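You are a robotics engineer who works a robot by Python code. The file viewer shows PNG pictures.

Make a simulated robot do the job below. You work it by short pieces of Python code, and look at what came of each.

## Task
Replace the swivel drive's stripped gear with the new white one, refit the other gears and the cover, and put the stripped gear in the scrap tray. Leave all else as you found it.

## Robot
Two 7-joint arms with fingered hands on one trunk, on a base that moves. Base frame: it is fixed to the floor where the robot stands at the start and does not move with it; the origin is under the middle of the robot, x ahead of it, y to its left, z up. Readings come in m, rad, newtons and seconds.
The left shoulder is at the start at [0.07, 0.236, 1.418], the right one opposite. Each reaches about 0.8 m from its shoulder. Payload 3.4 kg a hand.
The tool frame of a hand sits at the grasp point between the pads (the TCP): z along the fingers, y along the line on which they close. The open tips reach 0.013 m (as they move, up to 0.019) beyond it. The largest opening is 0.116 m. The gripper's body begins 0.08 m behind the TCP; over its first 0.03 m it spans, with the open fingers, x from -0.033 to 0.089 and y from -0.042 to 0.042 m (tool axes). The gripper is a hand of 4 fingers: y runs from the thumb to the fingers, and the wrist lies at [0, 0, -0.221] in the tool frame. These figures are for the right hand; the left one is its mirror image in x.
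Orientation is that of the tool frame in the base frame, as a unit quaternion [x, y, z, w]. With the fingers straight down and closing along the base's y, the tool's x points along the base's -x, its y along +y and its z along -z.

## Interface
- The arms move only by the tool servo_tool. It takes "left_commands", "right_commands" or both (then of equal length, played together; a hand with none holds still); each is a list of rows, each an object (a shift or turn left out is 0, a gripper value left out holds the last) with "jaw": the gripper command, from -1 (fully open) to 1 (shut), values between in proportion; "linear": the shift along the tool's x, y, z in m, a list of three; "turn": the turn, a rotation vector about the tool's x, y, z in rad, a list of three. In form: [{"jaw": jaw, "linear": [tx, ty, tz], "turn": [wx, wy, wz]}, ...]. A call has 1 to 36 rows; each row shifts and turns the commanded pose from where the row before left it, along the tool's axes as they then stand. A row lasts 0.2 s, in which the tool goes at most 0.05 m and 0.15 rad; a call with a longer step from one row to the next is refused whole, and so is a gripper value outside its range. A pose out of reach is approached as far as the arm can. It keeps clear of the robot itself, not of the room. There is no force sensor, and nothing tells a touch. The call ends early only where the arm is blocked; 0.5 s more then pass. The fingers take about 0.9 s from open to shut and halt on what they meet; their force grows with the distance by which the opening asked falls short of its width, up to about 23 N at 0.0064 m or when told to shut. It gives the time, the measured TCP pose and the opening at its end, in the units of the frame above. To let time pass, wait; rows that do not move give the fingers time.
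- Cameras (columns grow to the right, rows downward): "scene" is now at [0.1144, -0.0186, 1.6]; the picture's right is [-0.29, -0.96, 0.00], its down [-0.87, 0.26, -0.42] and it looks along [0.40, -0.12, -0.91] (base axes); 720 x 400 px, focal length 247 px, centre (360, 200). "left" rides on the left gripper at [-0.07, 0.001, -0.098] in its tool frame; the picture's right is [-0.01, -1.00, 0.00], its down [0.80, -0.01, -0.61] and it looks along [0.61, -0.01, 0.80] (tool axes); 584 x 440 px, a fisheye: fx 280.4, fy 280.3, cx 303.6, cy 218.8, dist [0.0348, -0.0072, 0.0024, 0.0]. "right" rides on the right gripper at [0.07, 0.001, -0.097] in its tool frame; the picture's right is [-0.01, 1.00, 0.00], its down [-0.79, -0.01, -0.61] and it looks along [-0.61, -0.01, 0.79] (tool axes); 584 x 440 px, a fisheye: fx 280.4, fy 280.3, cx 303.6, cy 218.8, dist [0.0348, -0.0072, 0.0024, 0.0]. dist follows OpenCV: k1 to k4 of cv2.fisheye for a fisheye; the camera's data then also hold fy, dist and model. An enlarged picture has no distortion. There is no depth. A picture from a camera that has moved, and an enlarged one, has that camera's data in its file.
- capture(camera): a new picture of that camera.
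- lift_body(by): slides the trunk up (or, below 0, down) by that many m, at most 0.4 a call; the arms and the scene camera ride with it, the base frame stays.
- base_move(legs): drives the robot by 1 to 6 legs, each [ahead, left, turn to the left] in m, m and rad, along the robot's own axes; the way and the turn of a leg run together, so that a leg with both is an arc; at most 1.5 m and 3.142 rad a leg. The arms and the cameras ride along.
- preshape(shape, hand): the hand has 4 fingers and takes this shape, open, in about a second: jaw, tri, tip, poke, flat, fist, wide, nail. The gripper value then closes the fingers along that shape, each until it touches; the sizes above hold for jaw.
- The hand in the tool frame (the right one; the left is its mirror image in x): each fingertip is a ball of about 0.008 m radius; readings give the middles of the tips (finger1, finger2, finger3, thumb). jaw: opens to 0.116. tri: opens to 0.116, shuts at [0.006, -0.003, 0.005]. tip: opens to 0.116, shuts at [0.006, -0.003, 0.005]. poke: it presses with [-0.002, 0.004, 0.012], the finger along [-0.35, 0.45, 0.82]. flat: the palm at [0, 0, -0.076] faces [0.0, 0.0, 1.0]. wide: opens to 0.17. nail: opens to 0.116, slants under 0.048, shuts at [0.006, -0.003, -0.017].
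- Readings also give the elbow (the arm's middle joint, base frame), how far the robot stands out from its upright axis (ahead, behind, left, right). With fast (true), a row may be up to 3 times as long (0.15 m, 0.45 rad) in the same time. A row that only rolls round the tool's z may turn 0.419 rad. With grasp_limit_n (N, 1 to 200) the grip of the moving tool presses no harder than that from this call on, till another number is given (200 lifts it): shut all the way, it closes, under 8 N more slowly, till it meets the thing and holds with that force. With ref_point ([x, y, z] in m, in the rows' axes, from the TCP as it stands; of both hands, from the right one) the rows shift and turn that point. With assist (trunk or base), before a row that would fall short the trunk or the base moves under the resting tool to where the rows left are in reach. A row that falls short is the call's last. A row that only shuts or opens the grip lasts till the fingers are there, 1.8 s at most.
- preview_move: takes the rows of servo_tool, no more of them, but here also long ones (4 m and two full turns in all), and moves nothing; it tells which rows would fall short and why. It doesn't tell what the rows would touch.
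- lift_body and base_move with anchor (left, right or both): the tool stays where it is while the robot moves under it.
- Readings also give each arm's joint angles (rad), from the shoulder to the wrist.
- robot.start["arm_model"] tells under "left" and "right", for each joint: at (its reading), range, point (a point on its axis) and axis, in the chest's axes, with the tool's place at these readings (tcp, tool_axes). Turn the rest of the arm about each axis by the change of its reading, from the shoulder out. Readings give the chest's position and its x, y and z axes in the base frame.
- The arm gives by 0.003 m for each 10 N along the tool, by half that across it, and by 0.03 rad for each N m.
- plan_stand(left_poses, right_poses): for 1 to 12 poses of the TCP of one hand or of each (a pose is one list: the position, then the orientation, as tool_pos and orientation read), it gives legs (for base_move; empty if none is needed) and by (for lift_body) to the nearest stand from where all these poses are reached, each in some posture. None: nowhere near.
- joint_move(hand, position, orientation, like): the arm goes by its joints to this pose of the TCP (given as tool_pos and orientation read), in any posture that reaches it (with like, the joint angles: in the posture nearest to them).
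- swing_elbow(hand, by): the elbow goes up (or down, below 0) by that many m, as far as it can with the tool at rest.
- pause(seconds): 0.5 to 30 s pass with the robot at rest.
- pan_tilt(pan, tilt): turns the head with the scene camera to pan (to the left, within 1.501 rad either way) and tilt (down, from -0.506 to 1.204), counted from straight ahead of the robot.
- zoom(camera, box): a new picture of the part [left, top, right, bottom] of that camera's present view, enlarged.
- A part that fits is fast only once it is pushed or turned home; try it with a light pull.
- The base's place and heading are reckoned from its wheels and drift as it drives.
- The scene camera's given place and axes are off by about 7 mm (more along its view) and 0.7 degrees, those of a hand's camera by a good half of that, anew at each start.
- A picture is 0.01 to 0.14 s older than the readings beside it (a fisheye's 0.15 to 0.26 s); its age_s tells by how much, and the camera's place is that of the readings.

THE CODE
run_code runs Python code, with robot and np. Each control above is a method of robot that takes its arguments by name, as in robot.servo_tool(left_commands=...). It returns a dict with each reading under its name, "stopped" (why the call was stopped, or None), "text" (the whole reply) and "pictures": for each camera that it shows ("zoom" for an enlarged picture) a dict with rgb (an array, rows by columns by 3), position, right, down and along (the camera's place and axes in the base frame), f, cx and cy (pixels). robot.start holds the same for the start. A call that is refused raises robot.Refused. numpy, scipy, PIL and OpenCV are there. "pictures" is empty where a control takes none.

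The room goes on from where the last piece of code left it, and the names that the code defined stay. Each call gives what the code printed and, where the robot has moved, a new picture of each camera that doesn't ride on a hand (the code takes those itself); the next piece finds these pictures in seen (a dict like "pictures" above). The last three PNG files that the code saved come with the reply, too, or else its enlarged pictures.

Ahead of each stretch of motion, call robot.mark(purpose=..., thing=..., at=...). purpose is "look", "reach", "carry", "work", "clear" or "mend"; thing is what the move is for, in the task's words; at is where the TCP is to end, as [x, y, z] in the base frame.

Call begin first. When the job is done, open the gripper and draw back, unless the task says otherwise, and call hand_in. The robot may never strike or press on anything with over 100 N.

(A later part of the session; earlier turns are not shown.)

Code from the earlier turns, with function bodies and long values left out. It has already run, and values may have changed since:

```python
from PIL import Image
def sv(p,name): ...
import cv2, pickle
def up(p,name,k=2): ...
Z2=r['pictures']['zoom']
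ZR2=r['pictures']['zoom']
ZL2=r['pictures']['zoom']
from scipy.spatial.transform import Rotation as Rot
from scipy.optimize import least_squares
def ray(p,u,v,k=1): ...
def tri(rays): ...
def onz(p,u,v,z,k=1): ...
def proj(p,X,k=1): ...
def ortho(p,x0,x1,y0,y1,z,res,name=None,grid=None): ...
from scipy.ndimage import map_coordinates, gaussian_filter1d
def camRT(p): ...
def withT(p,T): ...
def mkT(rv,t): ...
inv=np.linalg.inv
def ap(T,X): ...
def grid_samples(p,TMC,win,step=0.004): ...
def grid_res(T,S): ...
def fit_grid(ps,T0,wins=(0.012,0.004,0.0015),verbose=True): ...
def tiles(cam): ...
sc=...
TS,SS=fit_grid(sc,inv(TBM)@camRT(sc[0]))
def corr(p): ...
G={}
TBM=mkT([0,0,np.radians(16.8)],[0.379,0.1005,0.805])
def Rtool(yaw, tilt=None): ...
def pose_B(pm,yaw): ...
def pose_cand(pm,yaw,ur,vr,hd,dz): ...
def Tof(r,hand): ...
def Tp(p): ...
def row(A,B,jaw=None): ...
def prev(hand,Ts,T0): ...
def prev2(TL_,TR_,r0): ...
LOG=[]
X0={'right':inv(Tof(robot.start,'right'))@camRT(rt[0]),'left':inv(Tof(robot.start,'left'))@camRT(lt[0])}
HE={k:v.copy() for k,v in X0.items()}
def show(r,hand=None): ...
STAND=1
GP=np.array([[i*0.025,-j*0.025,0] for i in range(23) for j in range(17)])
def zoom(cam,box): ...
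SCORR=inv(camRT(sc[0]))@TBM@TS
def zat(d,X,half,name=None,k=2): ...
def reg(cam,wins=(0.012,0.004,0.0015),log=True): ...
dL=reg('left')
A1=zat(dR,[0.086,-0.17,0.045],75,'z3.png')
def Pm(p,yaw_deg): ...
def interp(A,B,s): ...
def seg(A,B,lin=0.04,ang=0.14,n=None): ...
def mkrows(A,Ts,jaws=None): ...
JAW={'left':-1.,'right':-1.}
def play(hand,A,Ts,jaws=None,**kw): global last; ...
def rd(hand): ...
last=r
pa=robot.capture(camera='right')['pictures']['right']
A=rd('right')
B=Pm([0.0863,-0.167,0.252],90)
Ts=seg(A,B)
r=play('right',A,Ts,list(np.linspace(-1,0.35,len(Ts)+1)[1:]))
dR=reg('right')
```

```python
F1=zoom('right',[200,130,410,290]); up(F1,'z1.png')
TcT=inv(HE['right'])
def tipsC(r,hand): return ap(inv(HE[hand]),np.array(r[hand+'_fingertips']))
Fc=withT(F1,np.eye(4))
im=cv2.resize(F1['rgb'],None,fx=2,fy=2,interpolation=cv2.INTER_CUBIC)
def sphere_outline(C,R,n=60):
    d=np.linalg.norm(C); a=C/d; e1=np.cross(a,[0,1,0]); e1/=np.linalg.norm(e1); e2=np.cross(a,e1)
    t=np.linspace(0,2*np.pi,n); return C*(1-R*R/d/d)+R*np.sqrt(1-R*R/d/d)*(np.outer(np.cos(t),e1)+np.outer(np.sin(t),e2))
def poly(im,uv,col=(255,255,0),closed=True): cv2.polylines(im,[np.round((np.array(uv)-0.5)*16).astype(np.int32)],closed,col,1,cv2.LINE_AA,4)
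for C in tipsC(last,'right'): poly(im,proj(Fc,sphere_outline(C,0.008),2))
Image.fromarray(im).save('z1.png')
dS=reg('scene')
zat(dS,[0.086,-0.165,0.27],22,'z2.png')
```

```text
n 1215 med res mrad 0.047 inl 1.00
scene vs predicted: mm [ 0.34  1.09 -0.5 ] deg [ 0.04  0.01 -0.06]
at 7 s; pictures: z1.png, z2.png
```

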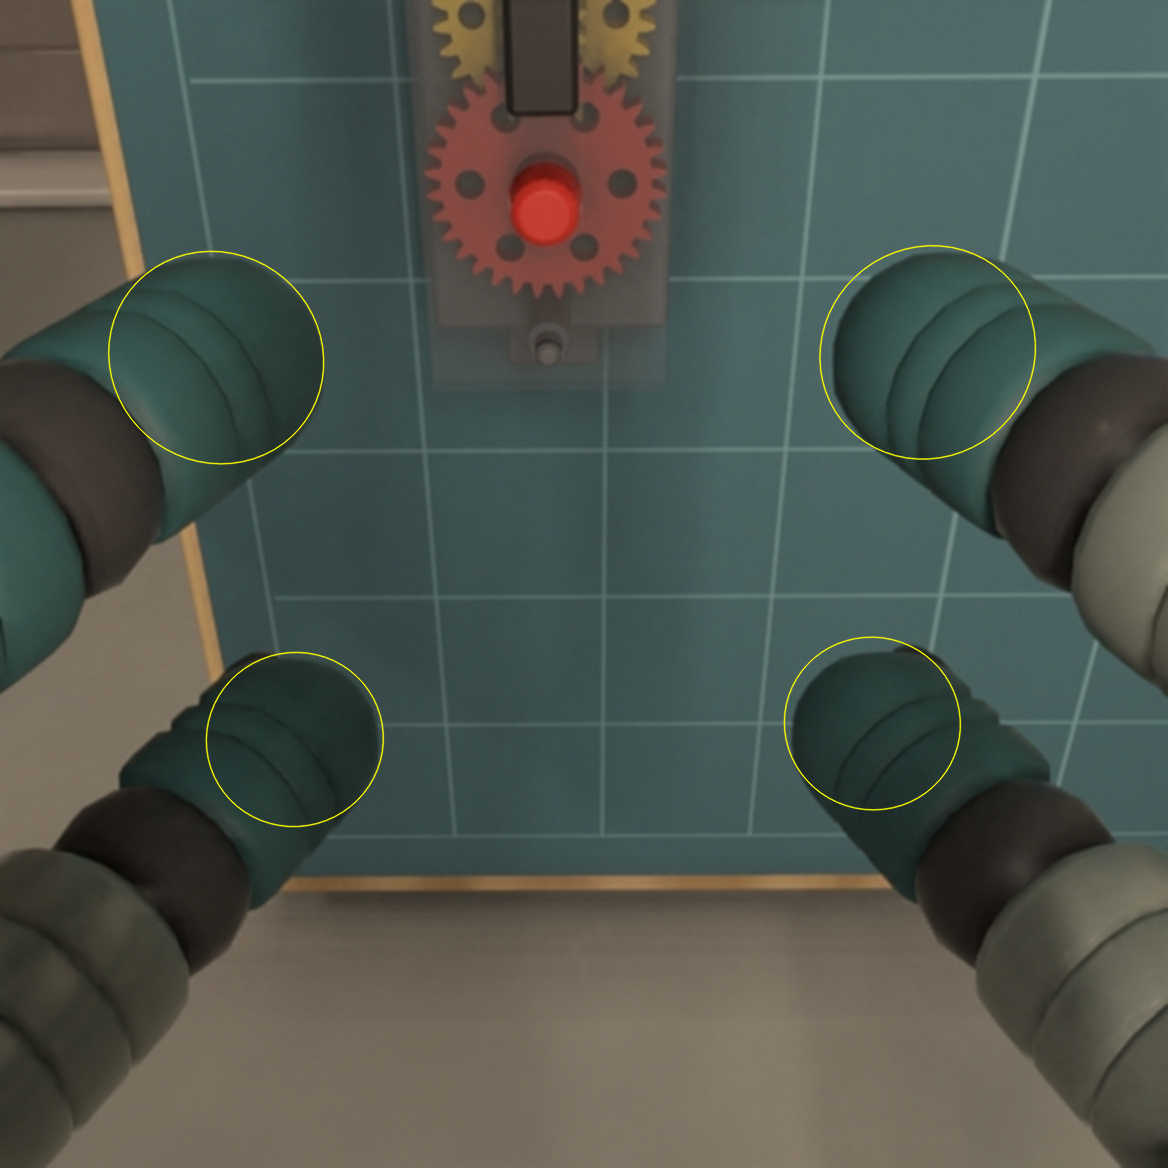

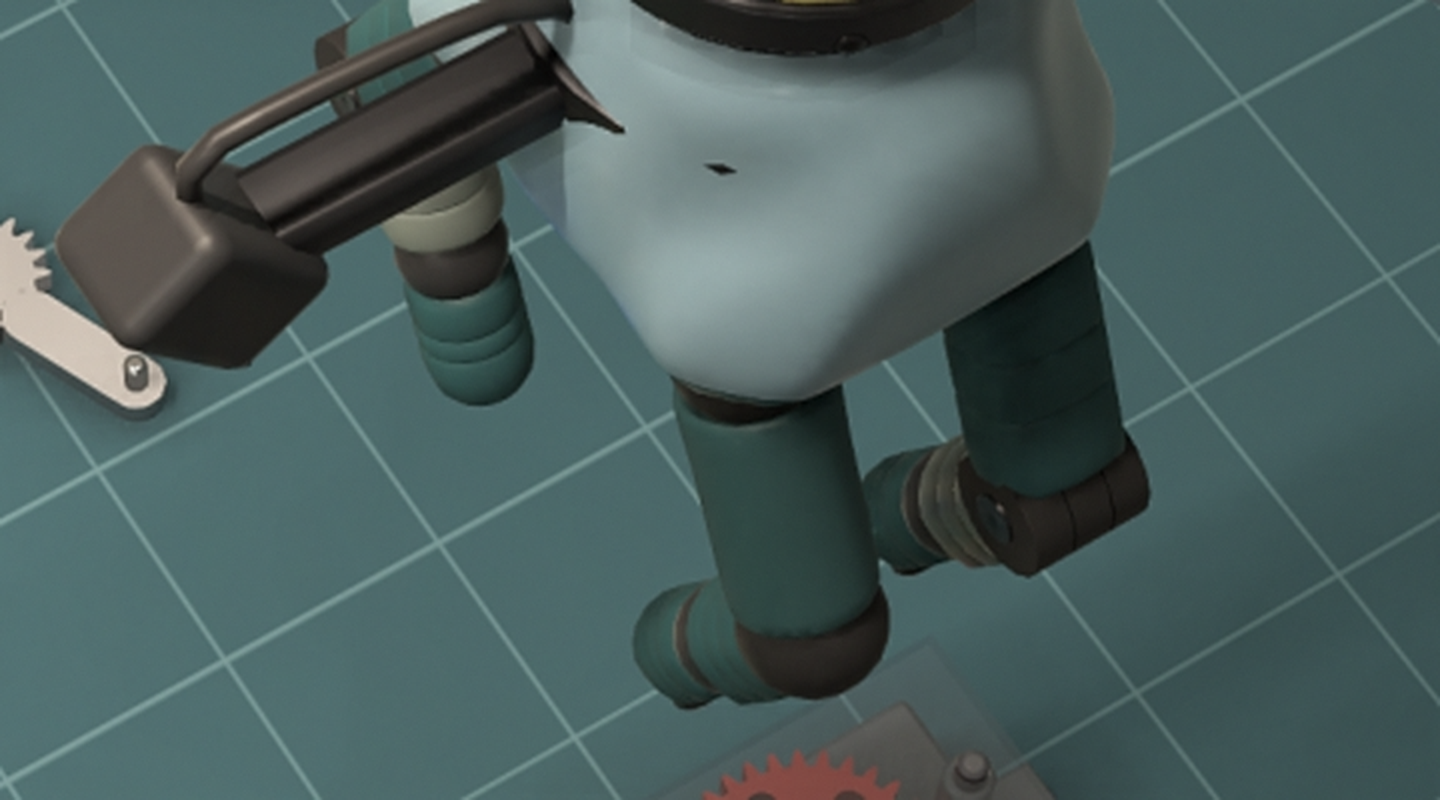

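```python
def fit_tip(hand,C0,side,arc=(-25,115),dbg=None):
    """C0 predicted ball middle in camera frame; side=+1 if the ball lies right in the picture"""
    p=robot.capture(camera=hand)['pictures'][hand]
    u,v=proj(withT(p,np.eye(4)),C0); z=withT(zoom(hand,[u-48,v-48,u+48,v+48]),np.eye(4))
    rgb=z['rgb'].astype(np.float32); rgb=np.stack([cv2.GaussianBlur(rgb[...,k],(0,0),1.0) for k in range(3)],-1)
    a=C0/np.linalg.norm(C0); al=np.arcsin(0.008/np.linalg.norm(C0))
    for it,w in enumerate((0.22,0.08,0.05)):
        e1=np.cross([0,1,0],a); e1/=np.linalg.norm(e1); e2=np.cross(a,e1)
        D=[]
        for t in np.radians(np.linspace(arc[0],arc[1],50)):
            e=-side*np.cos(t)*e1-np.sin(t)*e2
            aa=al*np.linspace(1-w,1+w,81); dd=np.outer(np.cos(aa),a)+np.outer(np.sin(aa),e)
            uv=proj(z,dd); c=np.stack([map_coordinates(rgb[...,k],[uv[:,1]-.5,uv[:,0]-.5],order=1,mode='nearest') for k in range(3)],-1)
            gm=np.linalg.norm(np.gradient(gaussian_filter1d(c,1.5,axis=0),axis=0),axis=1); k=np.argmax(gm[2:-2])+2
            D.append(dd[k])
        D=np.array(D)
        def f(x):
            b=np.array([x[0],x[1],1]); b/=np.linalg.norm(b); return (np.arccos(np.clip(D@b,-1,1))-x[2])*1000
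        s=least_squares(f,[a[0]/a[2],a[1]/a[2],al],loss='cauchy',f_scale=0.5)
        a=np.array([s.x[0],s.x[1],1]); a/=np.linalg.norm(a); al=s.x[2]
    if dbg is not None:
        im=z['rgb'].copy(); poly(im,proj(z,sphere_outline(a*0.008/np.sin(al),0.008)))
        for q in proj(z,D): cv2.circle(im,(int(q[0]),int(q[1])),1,(255,0,0),-1)
        dbg.append(im)
    return a,al,D,np.median(abs(s.fun))
dbg=[];TF=[]
for i,C in enumerate(tipsC(last,'right')):
    a,al,D,e=fit_tip('right',C,np.sign(C[0]),arc=(-30,75),dbg=dbg); TF.append((a,al,D))
    print(i,'tool frame mm',ap(HE['right'],a*0.008/np.sin(al))*1000,'res',e)
Image.fromarray(np.vstack([np.hstack(dbg[:2]),np.hstack(dbg[2:])])).save('z1.png')
```

```text
0 tool frame mm [19.0433 27.97    3.6036] res 0.24760844154232686
1 tool frame mm [-19.2071  28.024    3.7304] res 0.12005601219623047
2 tool frame mm [-19.6008 -26.1715   3.6071] res 0.1532950392016466
3 tool frame mm [ 19.0647 -26.9071   3.5815] res 0.32400952844944403
at 7 s; pictures: z1.png
```

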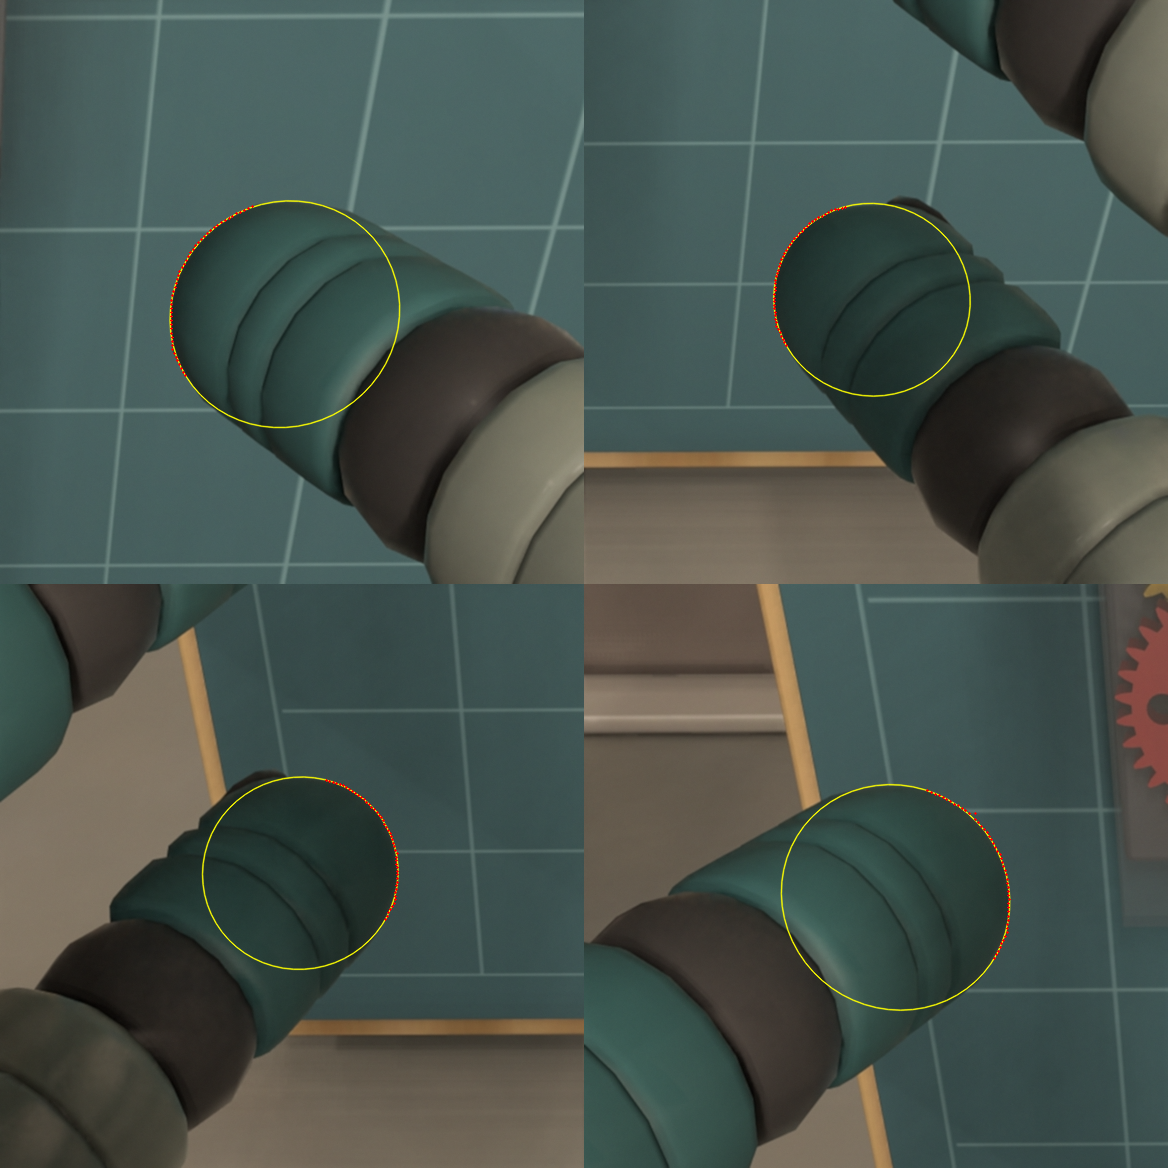

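```python
A=Tof(last,'left'); B=A.copy(); B[2,3]+=0.14
pv=robot.preview_move(left_commands=[row(A,B)])['text']; print(pv[:200])
if pv.startswith('every'):
    r=robot.lift_body(by=-0.14,anchor='left'); last=r; show(r); print(r['trunk travel left (down, up)'],r['stands out'])
    dR=reg('right'); sv(dR['p'],'z1.png'); dS=reg('scene')
    A2=zat(dR,[0.0863,-0.167,0.06],75,'z2.png')
```

```text
every row is in reach
left fingertips at the last pose, as now bent (base frame): [[0.53, 0.38, 1.14], [0.492, 0.379, 1.14], [0.497, 0.247, 1.14], [0.535, 0.248, 1.14]]
t 9.3 stopped None base [0.1253, 0.1118, 0.04] chest [0.1286, 0.1122, 1.281]
left TCP mat mm [192.06 165.24 200.8 ] yaw 165.26 z [-0.0019  0.0005 -1.    ] w 0.1158 elbow mat [0.066 0.416 0.307] q [0.588, 0.71, -0.651, 2.124, 1.014, -2.012, 2.515]
right TCP mat mm [  84.74 -165.66  114.6 ] yaw 90.03 z [ 0.002 -0.006 -1.   ] w 0.0372 elbow mat [-0.16  -0.338  0.279] q [0.429, 0.66, -0.78, 2.073, 0.789, -1.838, 0.688]
[-0.785, 0.155] [0.492, 0.263, 0.476, 0.462]
  cam-derived tool vs reading mm [ 2.01  2.85 -0.95] [0.12 0.09 0.27]
n 803 med res mrad 0.143 inl 1.00
right vs predicted: mm [ 3.44 -3.94 -0.28] deg [ 0.27  0.2  -0.26]
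n 1198 med res mrad 0.048 inl 1.00
scene vs predicted: mm [ 0.41  0.82 -0.44] deg [ 0.03  0.01 -0.05]
at 9 s; pictures: scene, z1.png, z2.png
```

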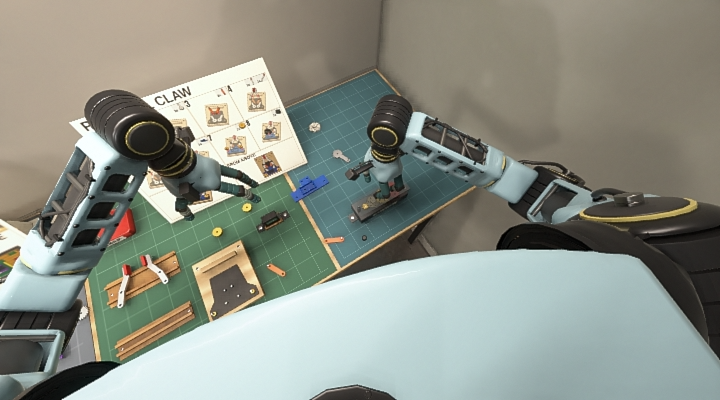

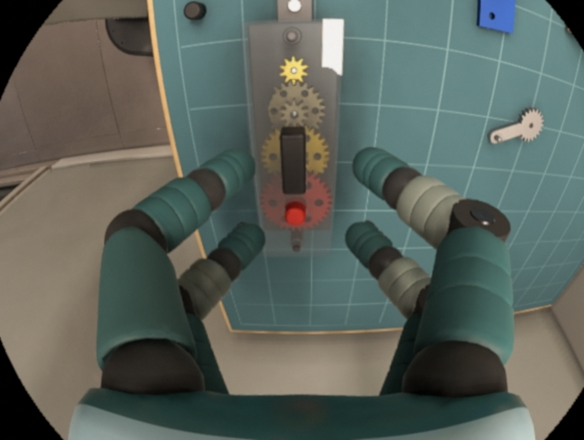

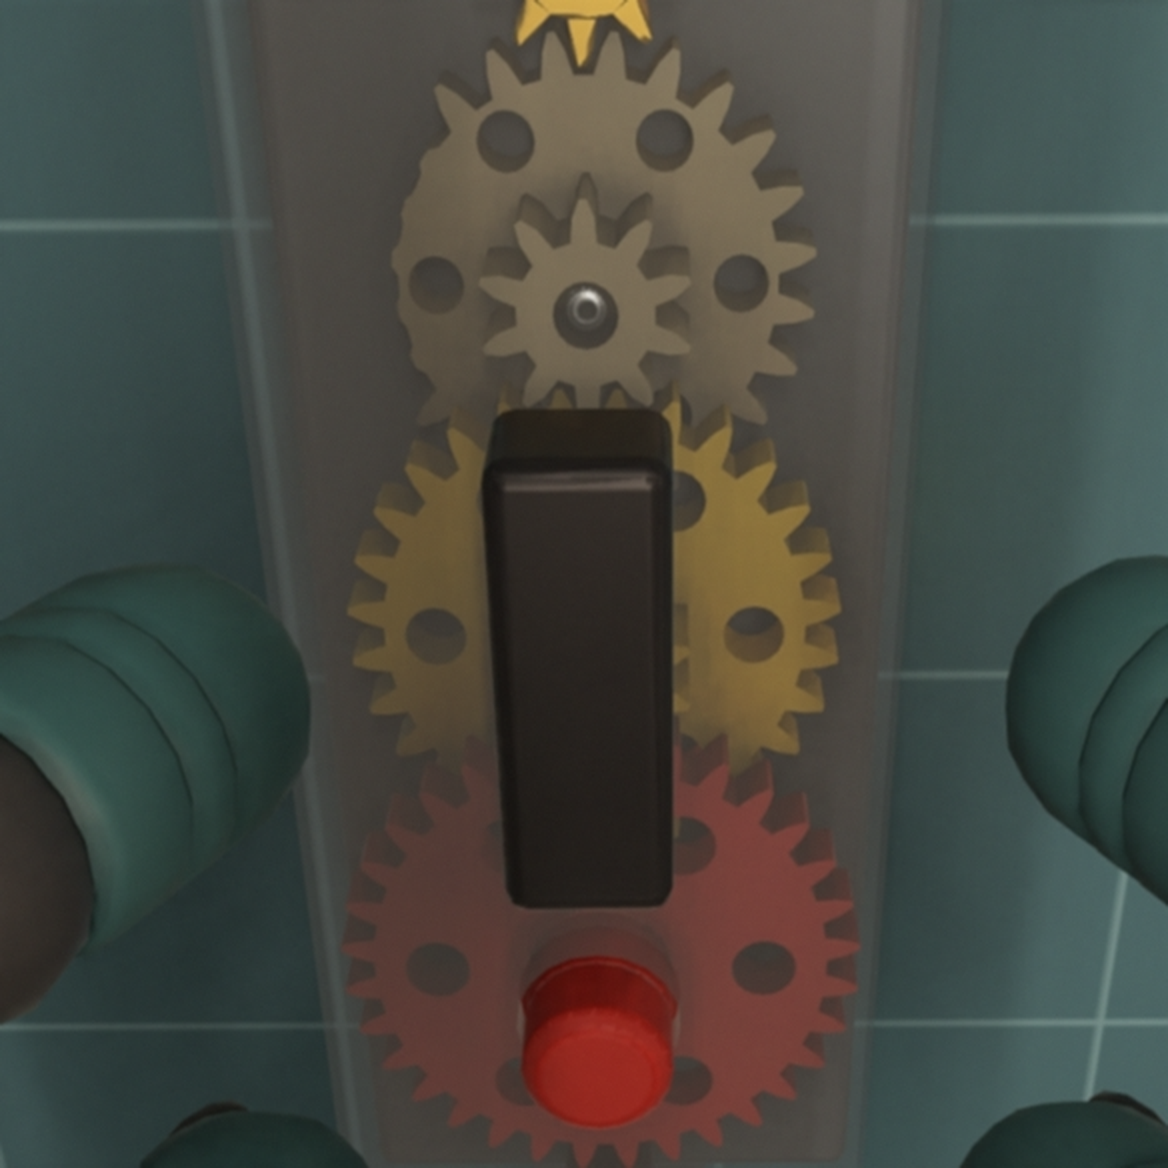

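```python
def desc(T): return 'p %s yaw %.2f z %s'%(np.round(T[:3,3]*1000,2),np.degrees(np.arctan2(T[1,0],T[0,0])),np.round(T[:2,2],4))
for d in LOG:
    if d['hand']!='right': continue
    print('grid',desc(d['TC']@inv(HE['right'])),'| cam',desc(inv(TBM)@d['T']),'| read',desc(inv(TBM)@d.get('Tr',d['T'])))
im=cv2.resize(A2['rgb'],None,fx=2,fy=2,interpolation=cv2.INTER_CUBIC)
o2={'g1tip':[(corr(Z2),525,436,2),(corr(ZR2),836,560,2),(A2,587,308,2),(A1,709,627,2)],
'g1bore':[(corr(Z2),525,434,2),(corr(ZR2),841,567,2),(corr(ZL2),357,914,2),(A2,586,316,2)],
'g1h_a':[(corr(Z2),569,511,2),(corr(ZR2),807,424,2),(corr(ZL2),302,998,2),(A2,436,285,2),(A1,688,535,2)],
'g1h_b':[(corr(Z2),493,515,2),(corr(ZR2),918,447,2),(corr(ZL2),255,980,2),(A2,506,140,2),(A1,763,557,2)],
'g1h_c':[(corr(Z2),455,458,2),(corr(ZL2),274,904,2),(A2,664,139,2),(A1,776,640,2)],
'g1h_d':[(corr(ZL2),343,842,2),(A2,741,282,2)],
'y_a':[(corr(Z2),713,415,2),(corr(ZR2),546,515,2),(corr(ZL2),475,955,2),(A2,436,636,2),(A1,515,584,2)],
'y_d':[(corr(ZL2),542,764,2),(A2,753,634,2)],
'r_a':[(corr(Z2),873,312,2),(corr(ZR2),258,614,2),(corr(ZL2),682,901,2),(A2,438,969,2),(A1,322,639,2)],
'r_d':[(corr(ZL2),790,666,2),(A2,764,968,2),(A1,381,832,2)],
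'hub':[(corr(Z2),818,195,2),(corr(ZR2),314,830,2),(corr(ZL2),848,762,2),(A2,597,1076,2)],
'postL':[(corr(Z2),271,535,2),(corr(ZL2),164,990,2),(A1,1018,566,2)],
'postR':[(corr(Z2),989,119,2),(corr(ZL2),1033,694,2),(A1,150,810,2)],
}
for n,o in o2.items():
    X,e=tri([ray(*a) for a in o]); G[n]=X; print(n,X*1000,e*1000)
print('handle', [onz(A2,u,v,0.0725,2)*1000 for u,v in((484,480),(671,480),(507,900),(672,900),(580,460),(590,908))])
print('handle foot', [onz(A2,580,409,z,2)*1000 for z in(0.058,0.06,0.062)])
print('bore', np.linalg.norm(onz(A2,554,316,0.0453,2)-onz(A2,618,316,0.0453,2)))
```

```text
grid p [ -79.76 -264.16  251.75] yaw 163.18 z [-0.0081  0.0004] | cam p [ -87.05 -262.02  253.2 ] yaw 163.09 z [-0.0019  0.0006] | read p [ -87.05 -262.02  253.2 ] yaw 163.09 z [-0.0019  0.0006]
grid p [  81.74 -181.88  252.06] yaw 165.35 z [-0.0081  0.0001] | cam p [  75.53 -182.31  253.34] yaw 165.16 z [-0.0028  0.0008] | read p [  74.19 -181.91  252.1 ] yaw 165.26 z [-0.0038  0.0011]
grid p [  92.25 -167.33  252.44] yaw 90.09 z [ 0.0003 -0.0001] | cam p [  86.56 -166.11  254.7 ] yaw 89.88 z [ 0.0029 -0.0052] | read p [  85.72 -164.81  253.7 ] yaw 90.03 z [ 0.0024 -0.0032]
grid p [  91.42 -167.13  114.94] yaw 90.09 z [-0.0001  0.0003] | cam p [  87.58 -163.64  115.55] yaw 89.77 z [-0.0002 -0.0044] | read p [  84.74 -165.66  114.6 ] yaw 90.03 z [ 0.002 -0.006]
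g1tip [  86.175  -145.7411   44.2801] [0.0583 0.1101 0.0666 0.1478]
g1bore [  86.2934 -145.8678   45.4396] [0.3174 0.185  0.3324 0.1757]
g1h_a [  73.2225 -145.8737   36.9878] [0.0308 0.0758 0.1922 0.0887 0.1226]
g1h_b [  79.7727 -134.5694   36.7521] [0.1315 0.0727 0.1683 0.1078 0.1941]
g1h_c [  92.7582 -134.5928   36.7946] [0.1395 0.097  0.1876 0.0578]
g1h_d [  99.2748 -145.8316   36.6143] [0.145 0.145]
y_a [  71.6967 -174.8006   44.0102] [0.2003 0.1265 0.137  0.1359 0.1232]
y_d [ 100.7221 -174.7421   43.7924] [0.1358 0.1358]
r_a [  70.1981 -206.6498   50.8608] [0.0936 0.0234 0.0771 0.0438 0.1571]
r_d [ 102.2822 -206.7784   50.6738] [0.2288 0.0881 0.1503]
hub [  86.3341 -206.7703   67.901 ] [0.1144 0.3172 0.4043 0.205 ]
postL [ 86.1986 -99.2439  59.6642] [0.0813 0.1545 0.0799]
postR [  86.213  -241.1108   60.5618] [0.155  0.1959 0.3049]
handle [array([  79.4844, -149.5653,   72.5   ]), array([  92.938 , -149.6383,   72.5   ]), array([  79.3353, -185.1005,   72.5   ]), array([  93.0076, -185.1725,   72.5   ]), array([  86.4326, -148.143 ,   72.5   ]), array([  86.1933, -185.9185,   72.5   ])]
handle foot [array([  85.9577, -149.3663,   58.    ]), array([  86.0374, -148.6953,   60.    ]), array([  86.1172, -148.0243,   62.    ])]
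bore 0.005235962978221003
at 9 s; pictures: none, as the robot has not moved
```

```python
# refine right hand-eye
dRs=[]
for d in LOG:
    if d['hand']=='right':
        g=(d['TC']@inv(X0['right']))[:3,:3]
        for T in (d['T'],d.get('Tr',d['T'])): dRs.append(Rot.from_matrix(g.T@(inv(TBM)@T)[:3,:3]).as_rotvec())
dRs=np.array(dRs); print(dRs.mean(0),dRs.std(0))
rv=dRs.mean(0); rv[2]=0.0
Dn=mkT(rv,[0.0007,0.00073,-0.0023])
HE['right']=inv(Dn)@X0['right']
def tool(d): return d['TC']@inv(HE[d['hand']])
def updTBM(hand='right'):
    global TBM
    ds=[d for d in LOG if d['hand']==hand and d['stand']==STAND]
    dy=np.mean([Rot.from_matrix(tool(d)[:3,:3]@(inv(TBM)@T)[:3,:3].T).as_rotvec()[2] for d in ds for T in (d['T'],d['Tr'])])
    TBM=TBM@mkT([0,0,-dy],[0,0,0])
    TBM[:3,3]+=np.mean([T[:3,3]-ap(TBM,tool(d)[:3,3]) for d in ds for T in (d['T'],d['Tr'])],0)
    print('TBM',desc(TBM))
updTBM()
SCORR=inv(dS['T'])@TBM@dS['TC']
T=tool(dR); print(desc(T))
def jw(w): return 1-2*w/0.116
U0=0.08625
COVG=Pm([U0,-0.16705,0.0745],90)
mid=Pm([U0,-0.16705,0.092],90)
Ts=[mid]+seg(mid,COVG,lin=0.009)
r=play('right',T,Ts,[jw(0.032),jw(0.028),jw(0.026)])
dR=reg('right',wins=(0.006,0.0015)); print(desc(tool(dR)))
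zat(dR,[U0,-0.167,0.066],95,'z1.png')
```

```text
[-0.0018 -0.005   0.0025] [0.0007 0.001  0.0015]
TBM p [373.07  99.6  803.55] yaw 16.64 z [0. 0.]
p [  92.15 -166.43  117.24] yaw 90.09 z [ 0.0017 -0.0047]
t 10.4 stopped None base [0.1254, 0.1118, 0.04] chest [0.1286, 0.1122, 1.281]
right TCP mat mm [  86.68 -167.55   73.25] yaw 90.19 z [-0.0044  0.0092 -0.9999] w 0.0253 elbow mat [-0.166 -0.338  0.269] q [0.363, 0.67, -0.815, 2.005, 0.733, -1.714, 0.651]
 tips [[0.0192, 0.0201, 0.0036], [-0.0192, 0.0204, 0.0047], [-0.0191, -0.0191, 0.0041], [0.019, -0.0204, 0.0049]]
  cam-derived tool vs reading mm [ 0.33  1.36 -0.68] [-0.17 -0.14  0.09]
n 657 med res mrad 0.117 inl 1.00
right vs predicted: mm [-1.41 -0.24  0.19] deg [ 0.07 -0.13 -0.12]
p [  86.37 -167.34   74.03] yaw 90.12 z [-0.0045  0.0079]
at 10 s; pictures: scene, z1.png
```

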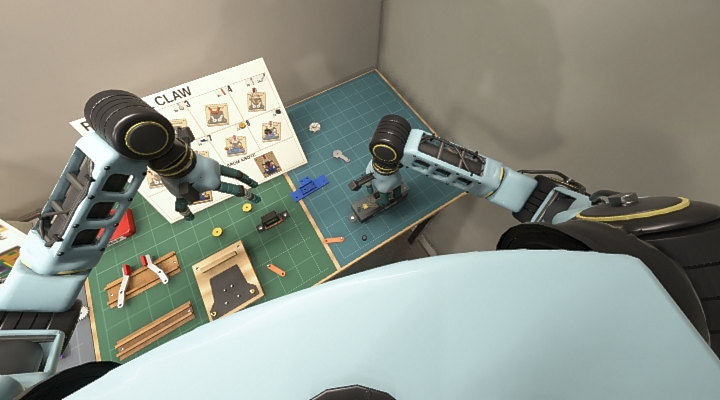

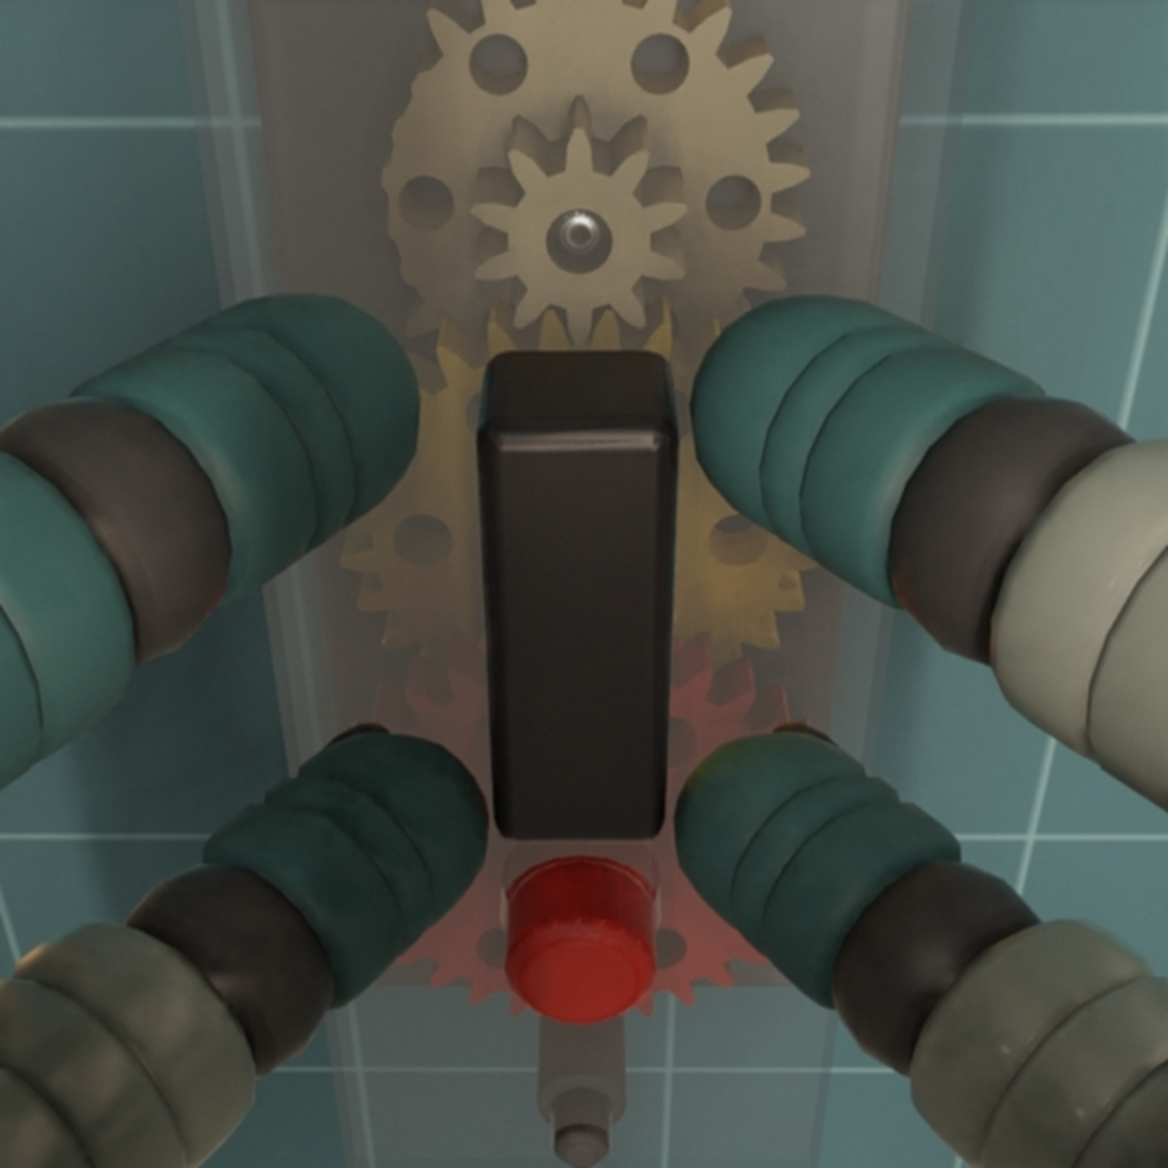

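```python
T=tool(dR)
robot.mark(purpose='reach',thing='cover',at=[float(x) for x in ap(TBM,T[:3,3])])
r=play('right',T,[T,T,T],[jw(0.018),jw(0.011),1.0],grasp_limit_n=16)
dR=reg('right',wins=(0.004,0.0015)); print(desc(tool(dR))); dCovOn=dR
CovOn=zat(dR,[U0,-0.167,0.066],95,'z1.png')
CovOnWide=zat(dR,[U0,-0.160,0.06],150,'z2.png')
```

```text
t 11.7 stopped None base [0.1254, 0.1118, 0.04] chest [0.1289, 0.1124, 1.281]
right TCP mat mm [  86.86 -167.29   72.85] yaw 90.19 z [-0.0028  0.0104 -0.9999] w 0.0189 elbow mat [-0.169 -0.338  0.271] q [0.363, 0.67, -0.815, 2.007, 0.731, -1.712, 0.653]
 tips [[0.0197, 0.0116, 0.002], [-0.0193, 0.0126, 0.003], [-0.0192, -0.0126, 0.0023], [0.0191, -0.0118, 0.002]]
  cam-derived tool vs reading mm [ 0.26  1.33 -0.66] [-0.12 -0.2   0.16]
n 669 med res mrad 0.173 inl 1.00
right vs predicted: mm [-1.75  0.04 -1.33] deg [ 0.05 -0.06 -0.08]
p [  86.31 -166.91   72.13] yaw 90.06 z [-0.0023  0.0078]
at 12 s; pictures: scene, z1.png, z2.png
```

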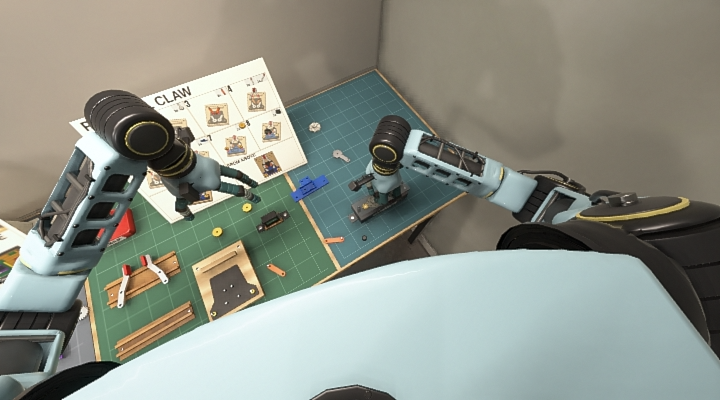

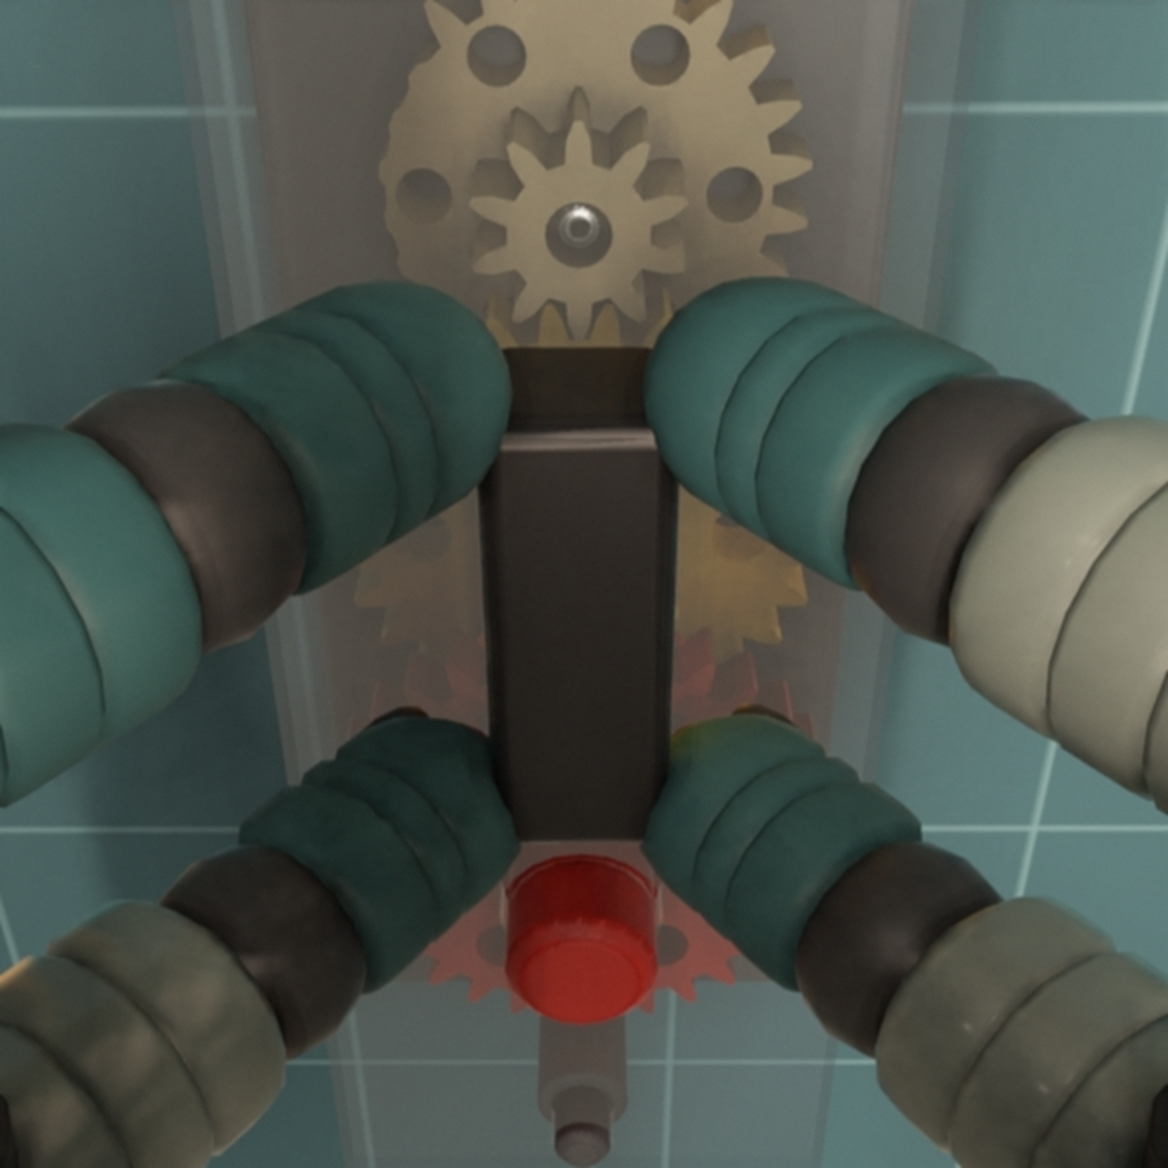

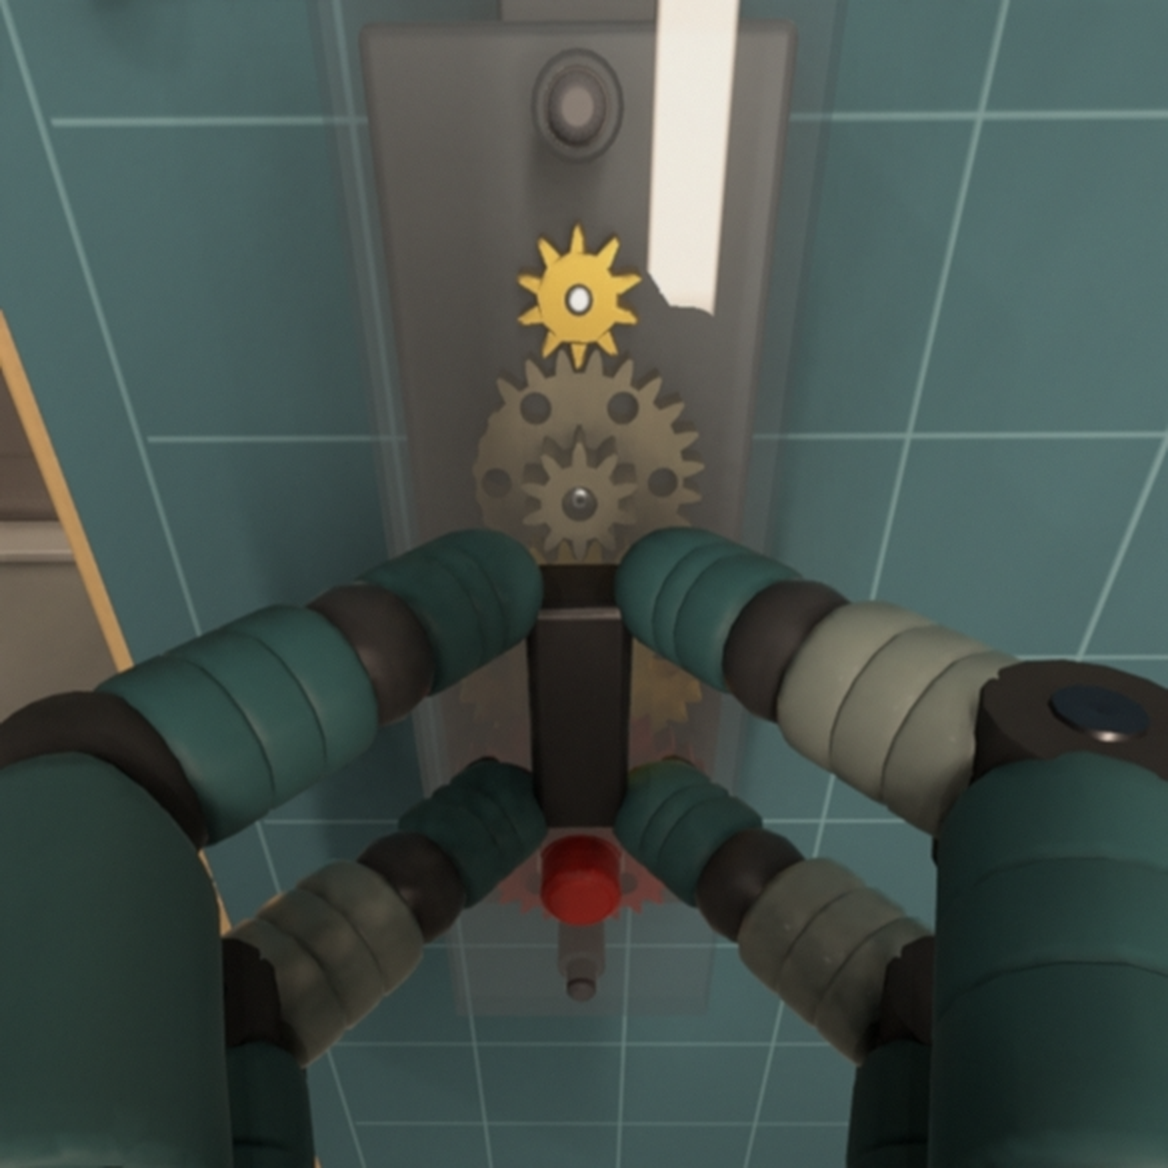

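```python
def shift(T,d):
    B=T.copy(); B[:3,3]+=np.array(d); return B
T=tool(dR); TcovOn=T.copy()
robot.mark(purpose='work',thing='cover',at=[float(x) for x in ap(TBM,T[:3,3]+[0,0,0.03])])
Ts=[shift(T,[0,0,z]) for z in (0.002,0.005,0.008,0.012,0.017,0.023,0.030)]
r=play('right',T,Ts)
dR=reg('right',wins=(0.004,0.0015)); print(desc(tool(dR)))
zat(dR,[U0,-0.160,0.085],150,'z2.png')
dS=reg('scene'); zat(dS,[U0,-0.167,0.07],26,'z3.png')
```

```text
t 13.7 stopped None base [0.1253, 0.1118, 0.04] chest [0.1286, 0.1122, 1.281]
right TCP mat mm [  85.86 -167.51  102.35] yaw 90.19 z [-0.0032  0.0076 -1.    ] w 0.0176 elbow mat [-0.163 -0.339  0.277] q [0.394, 0.674, -0.782, 2.068, 0.777, -1.796, 0.677]
 tips [[0.0191, 0.007, 0.0001], [-0.0193, 0.0126, 0.003], [-0.0177, -0.0128, 0.0026], [0.0201, -0.0101, 0.0009]]
  cam-derived tool vs reading mm [ 2.66  0.22 -0.68] [-0.06  0.01  0.06]
n 729 med res mrad 0.126 inl 1.00
right vs predicted: mm [-0.1  -1.51 -1.39] deg [-0.03  0.    0.01]
p [  85.98 -166.43  101.7 ] yaw 90.12 z [-0.002   0.0073]
n 1216 med res mrad 0.056 inl 1.00
scene vs predicted: mm [-0.1  -0.05  0.02] deg [ 0.   -0.01  0.  ]
at 14 s; pictures: scene, z2.png, z3.png
```

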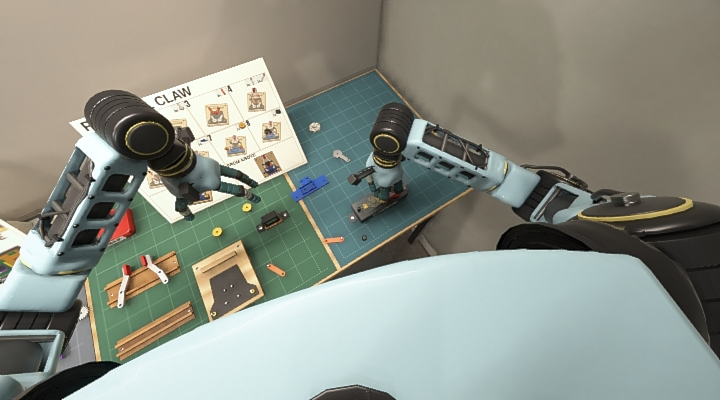

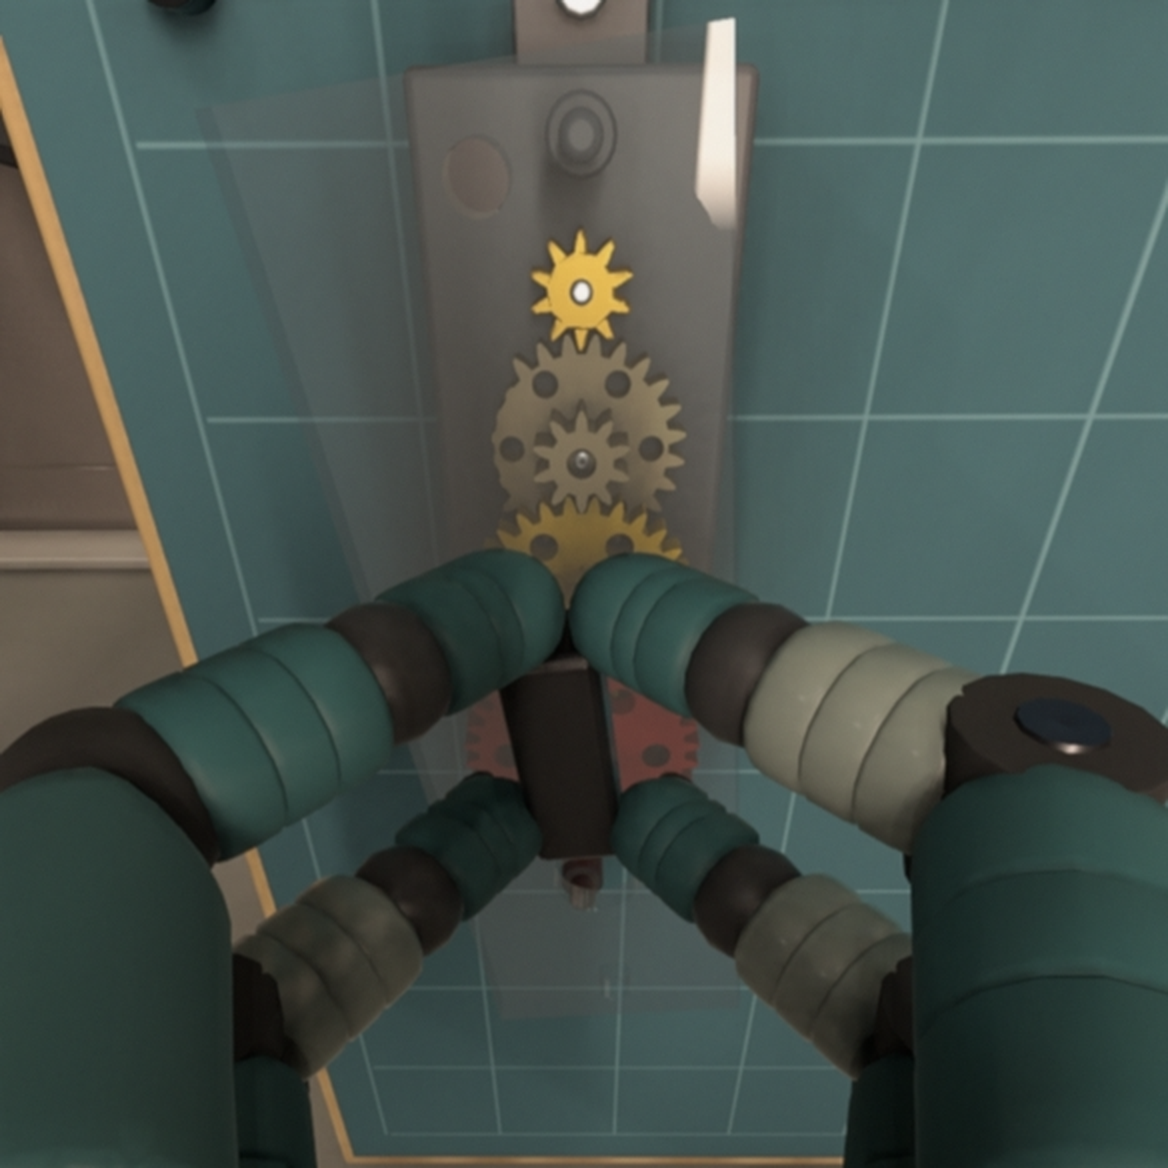

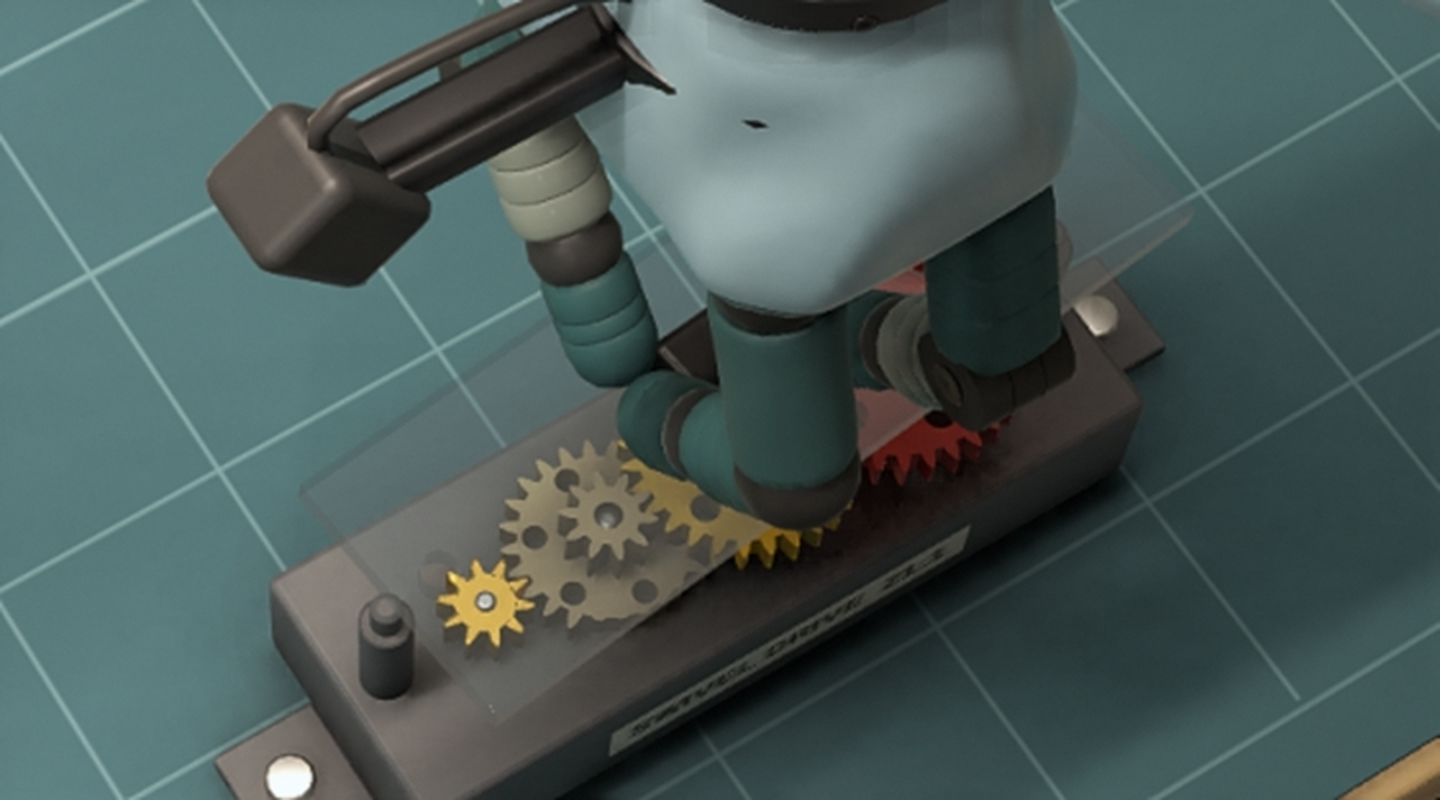

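```python
C1=zat(dR,[U0,-0.160,0.085],150); C2=zat(dS,[U0,-0.167,0.07],26)
for n,o in {'BL':[(C1,735,19,2),(C2,301,492,2)],'FL':[(C1,197,110,2),(C2,497,722,2)],'FR':[(C1,503,1020,2),(C2,1190,212,2)],'holeL':[(C1,477,177,2),(C2,436,570,2)]}.items():
    X,e=tri([ray(*a) for a in o]); print(n,X*1000,e*1000)
C3=zat(dR,[U0,-0.19,0.09],70,'z1.png')
dL=reg('left'); sv(dL['p'],'z2.png')
C4=withT(zoom('left',[520,110,584,190]),dL['TC']); up(C4,'z3.png')
```

```text
BL [100.3767 -90.5086  92.7472] [0.2613 0.2613]
FL [ 48.3923 -96.7162  92.5413] [0.0646 0.0646]
FR [  68.6898 -253.4492   84.0988] [0.2245 0.2245]
holeL [  75.7783 -102.1504   94.2057] [0.1448 0.1448]
  cam-derived tool vs reading mm [-1.63  0.27  0.68] [-0.04  0.09 -0.09]
n 326 med res mrad 0.092 inl 1.00
left vs predicted: mm [-8.09  4.36 -1.04] deg [-0.07  0.12  0.08]
at 14 s; pictures: z1.png, z2.png, z3.png
```

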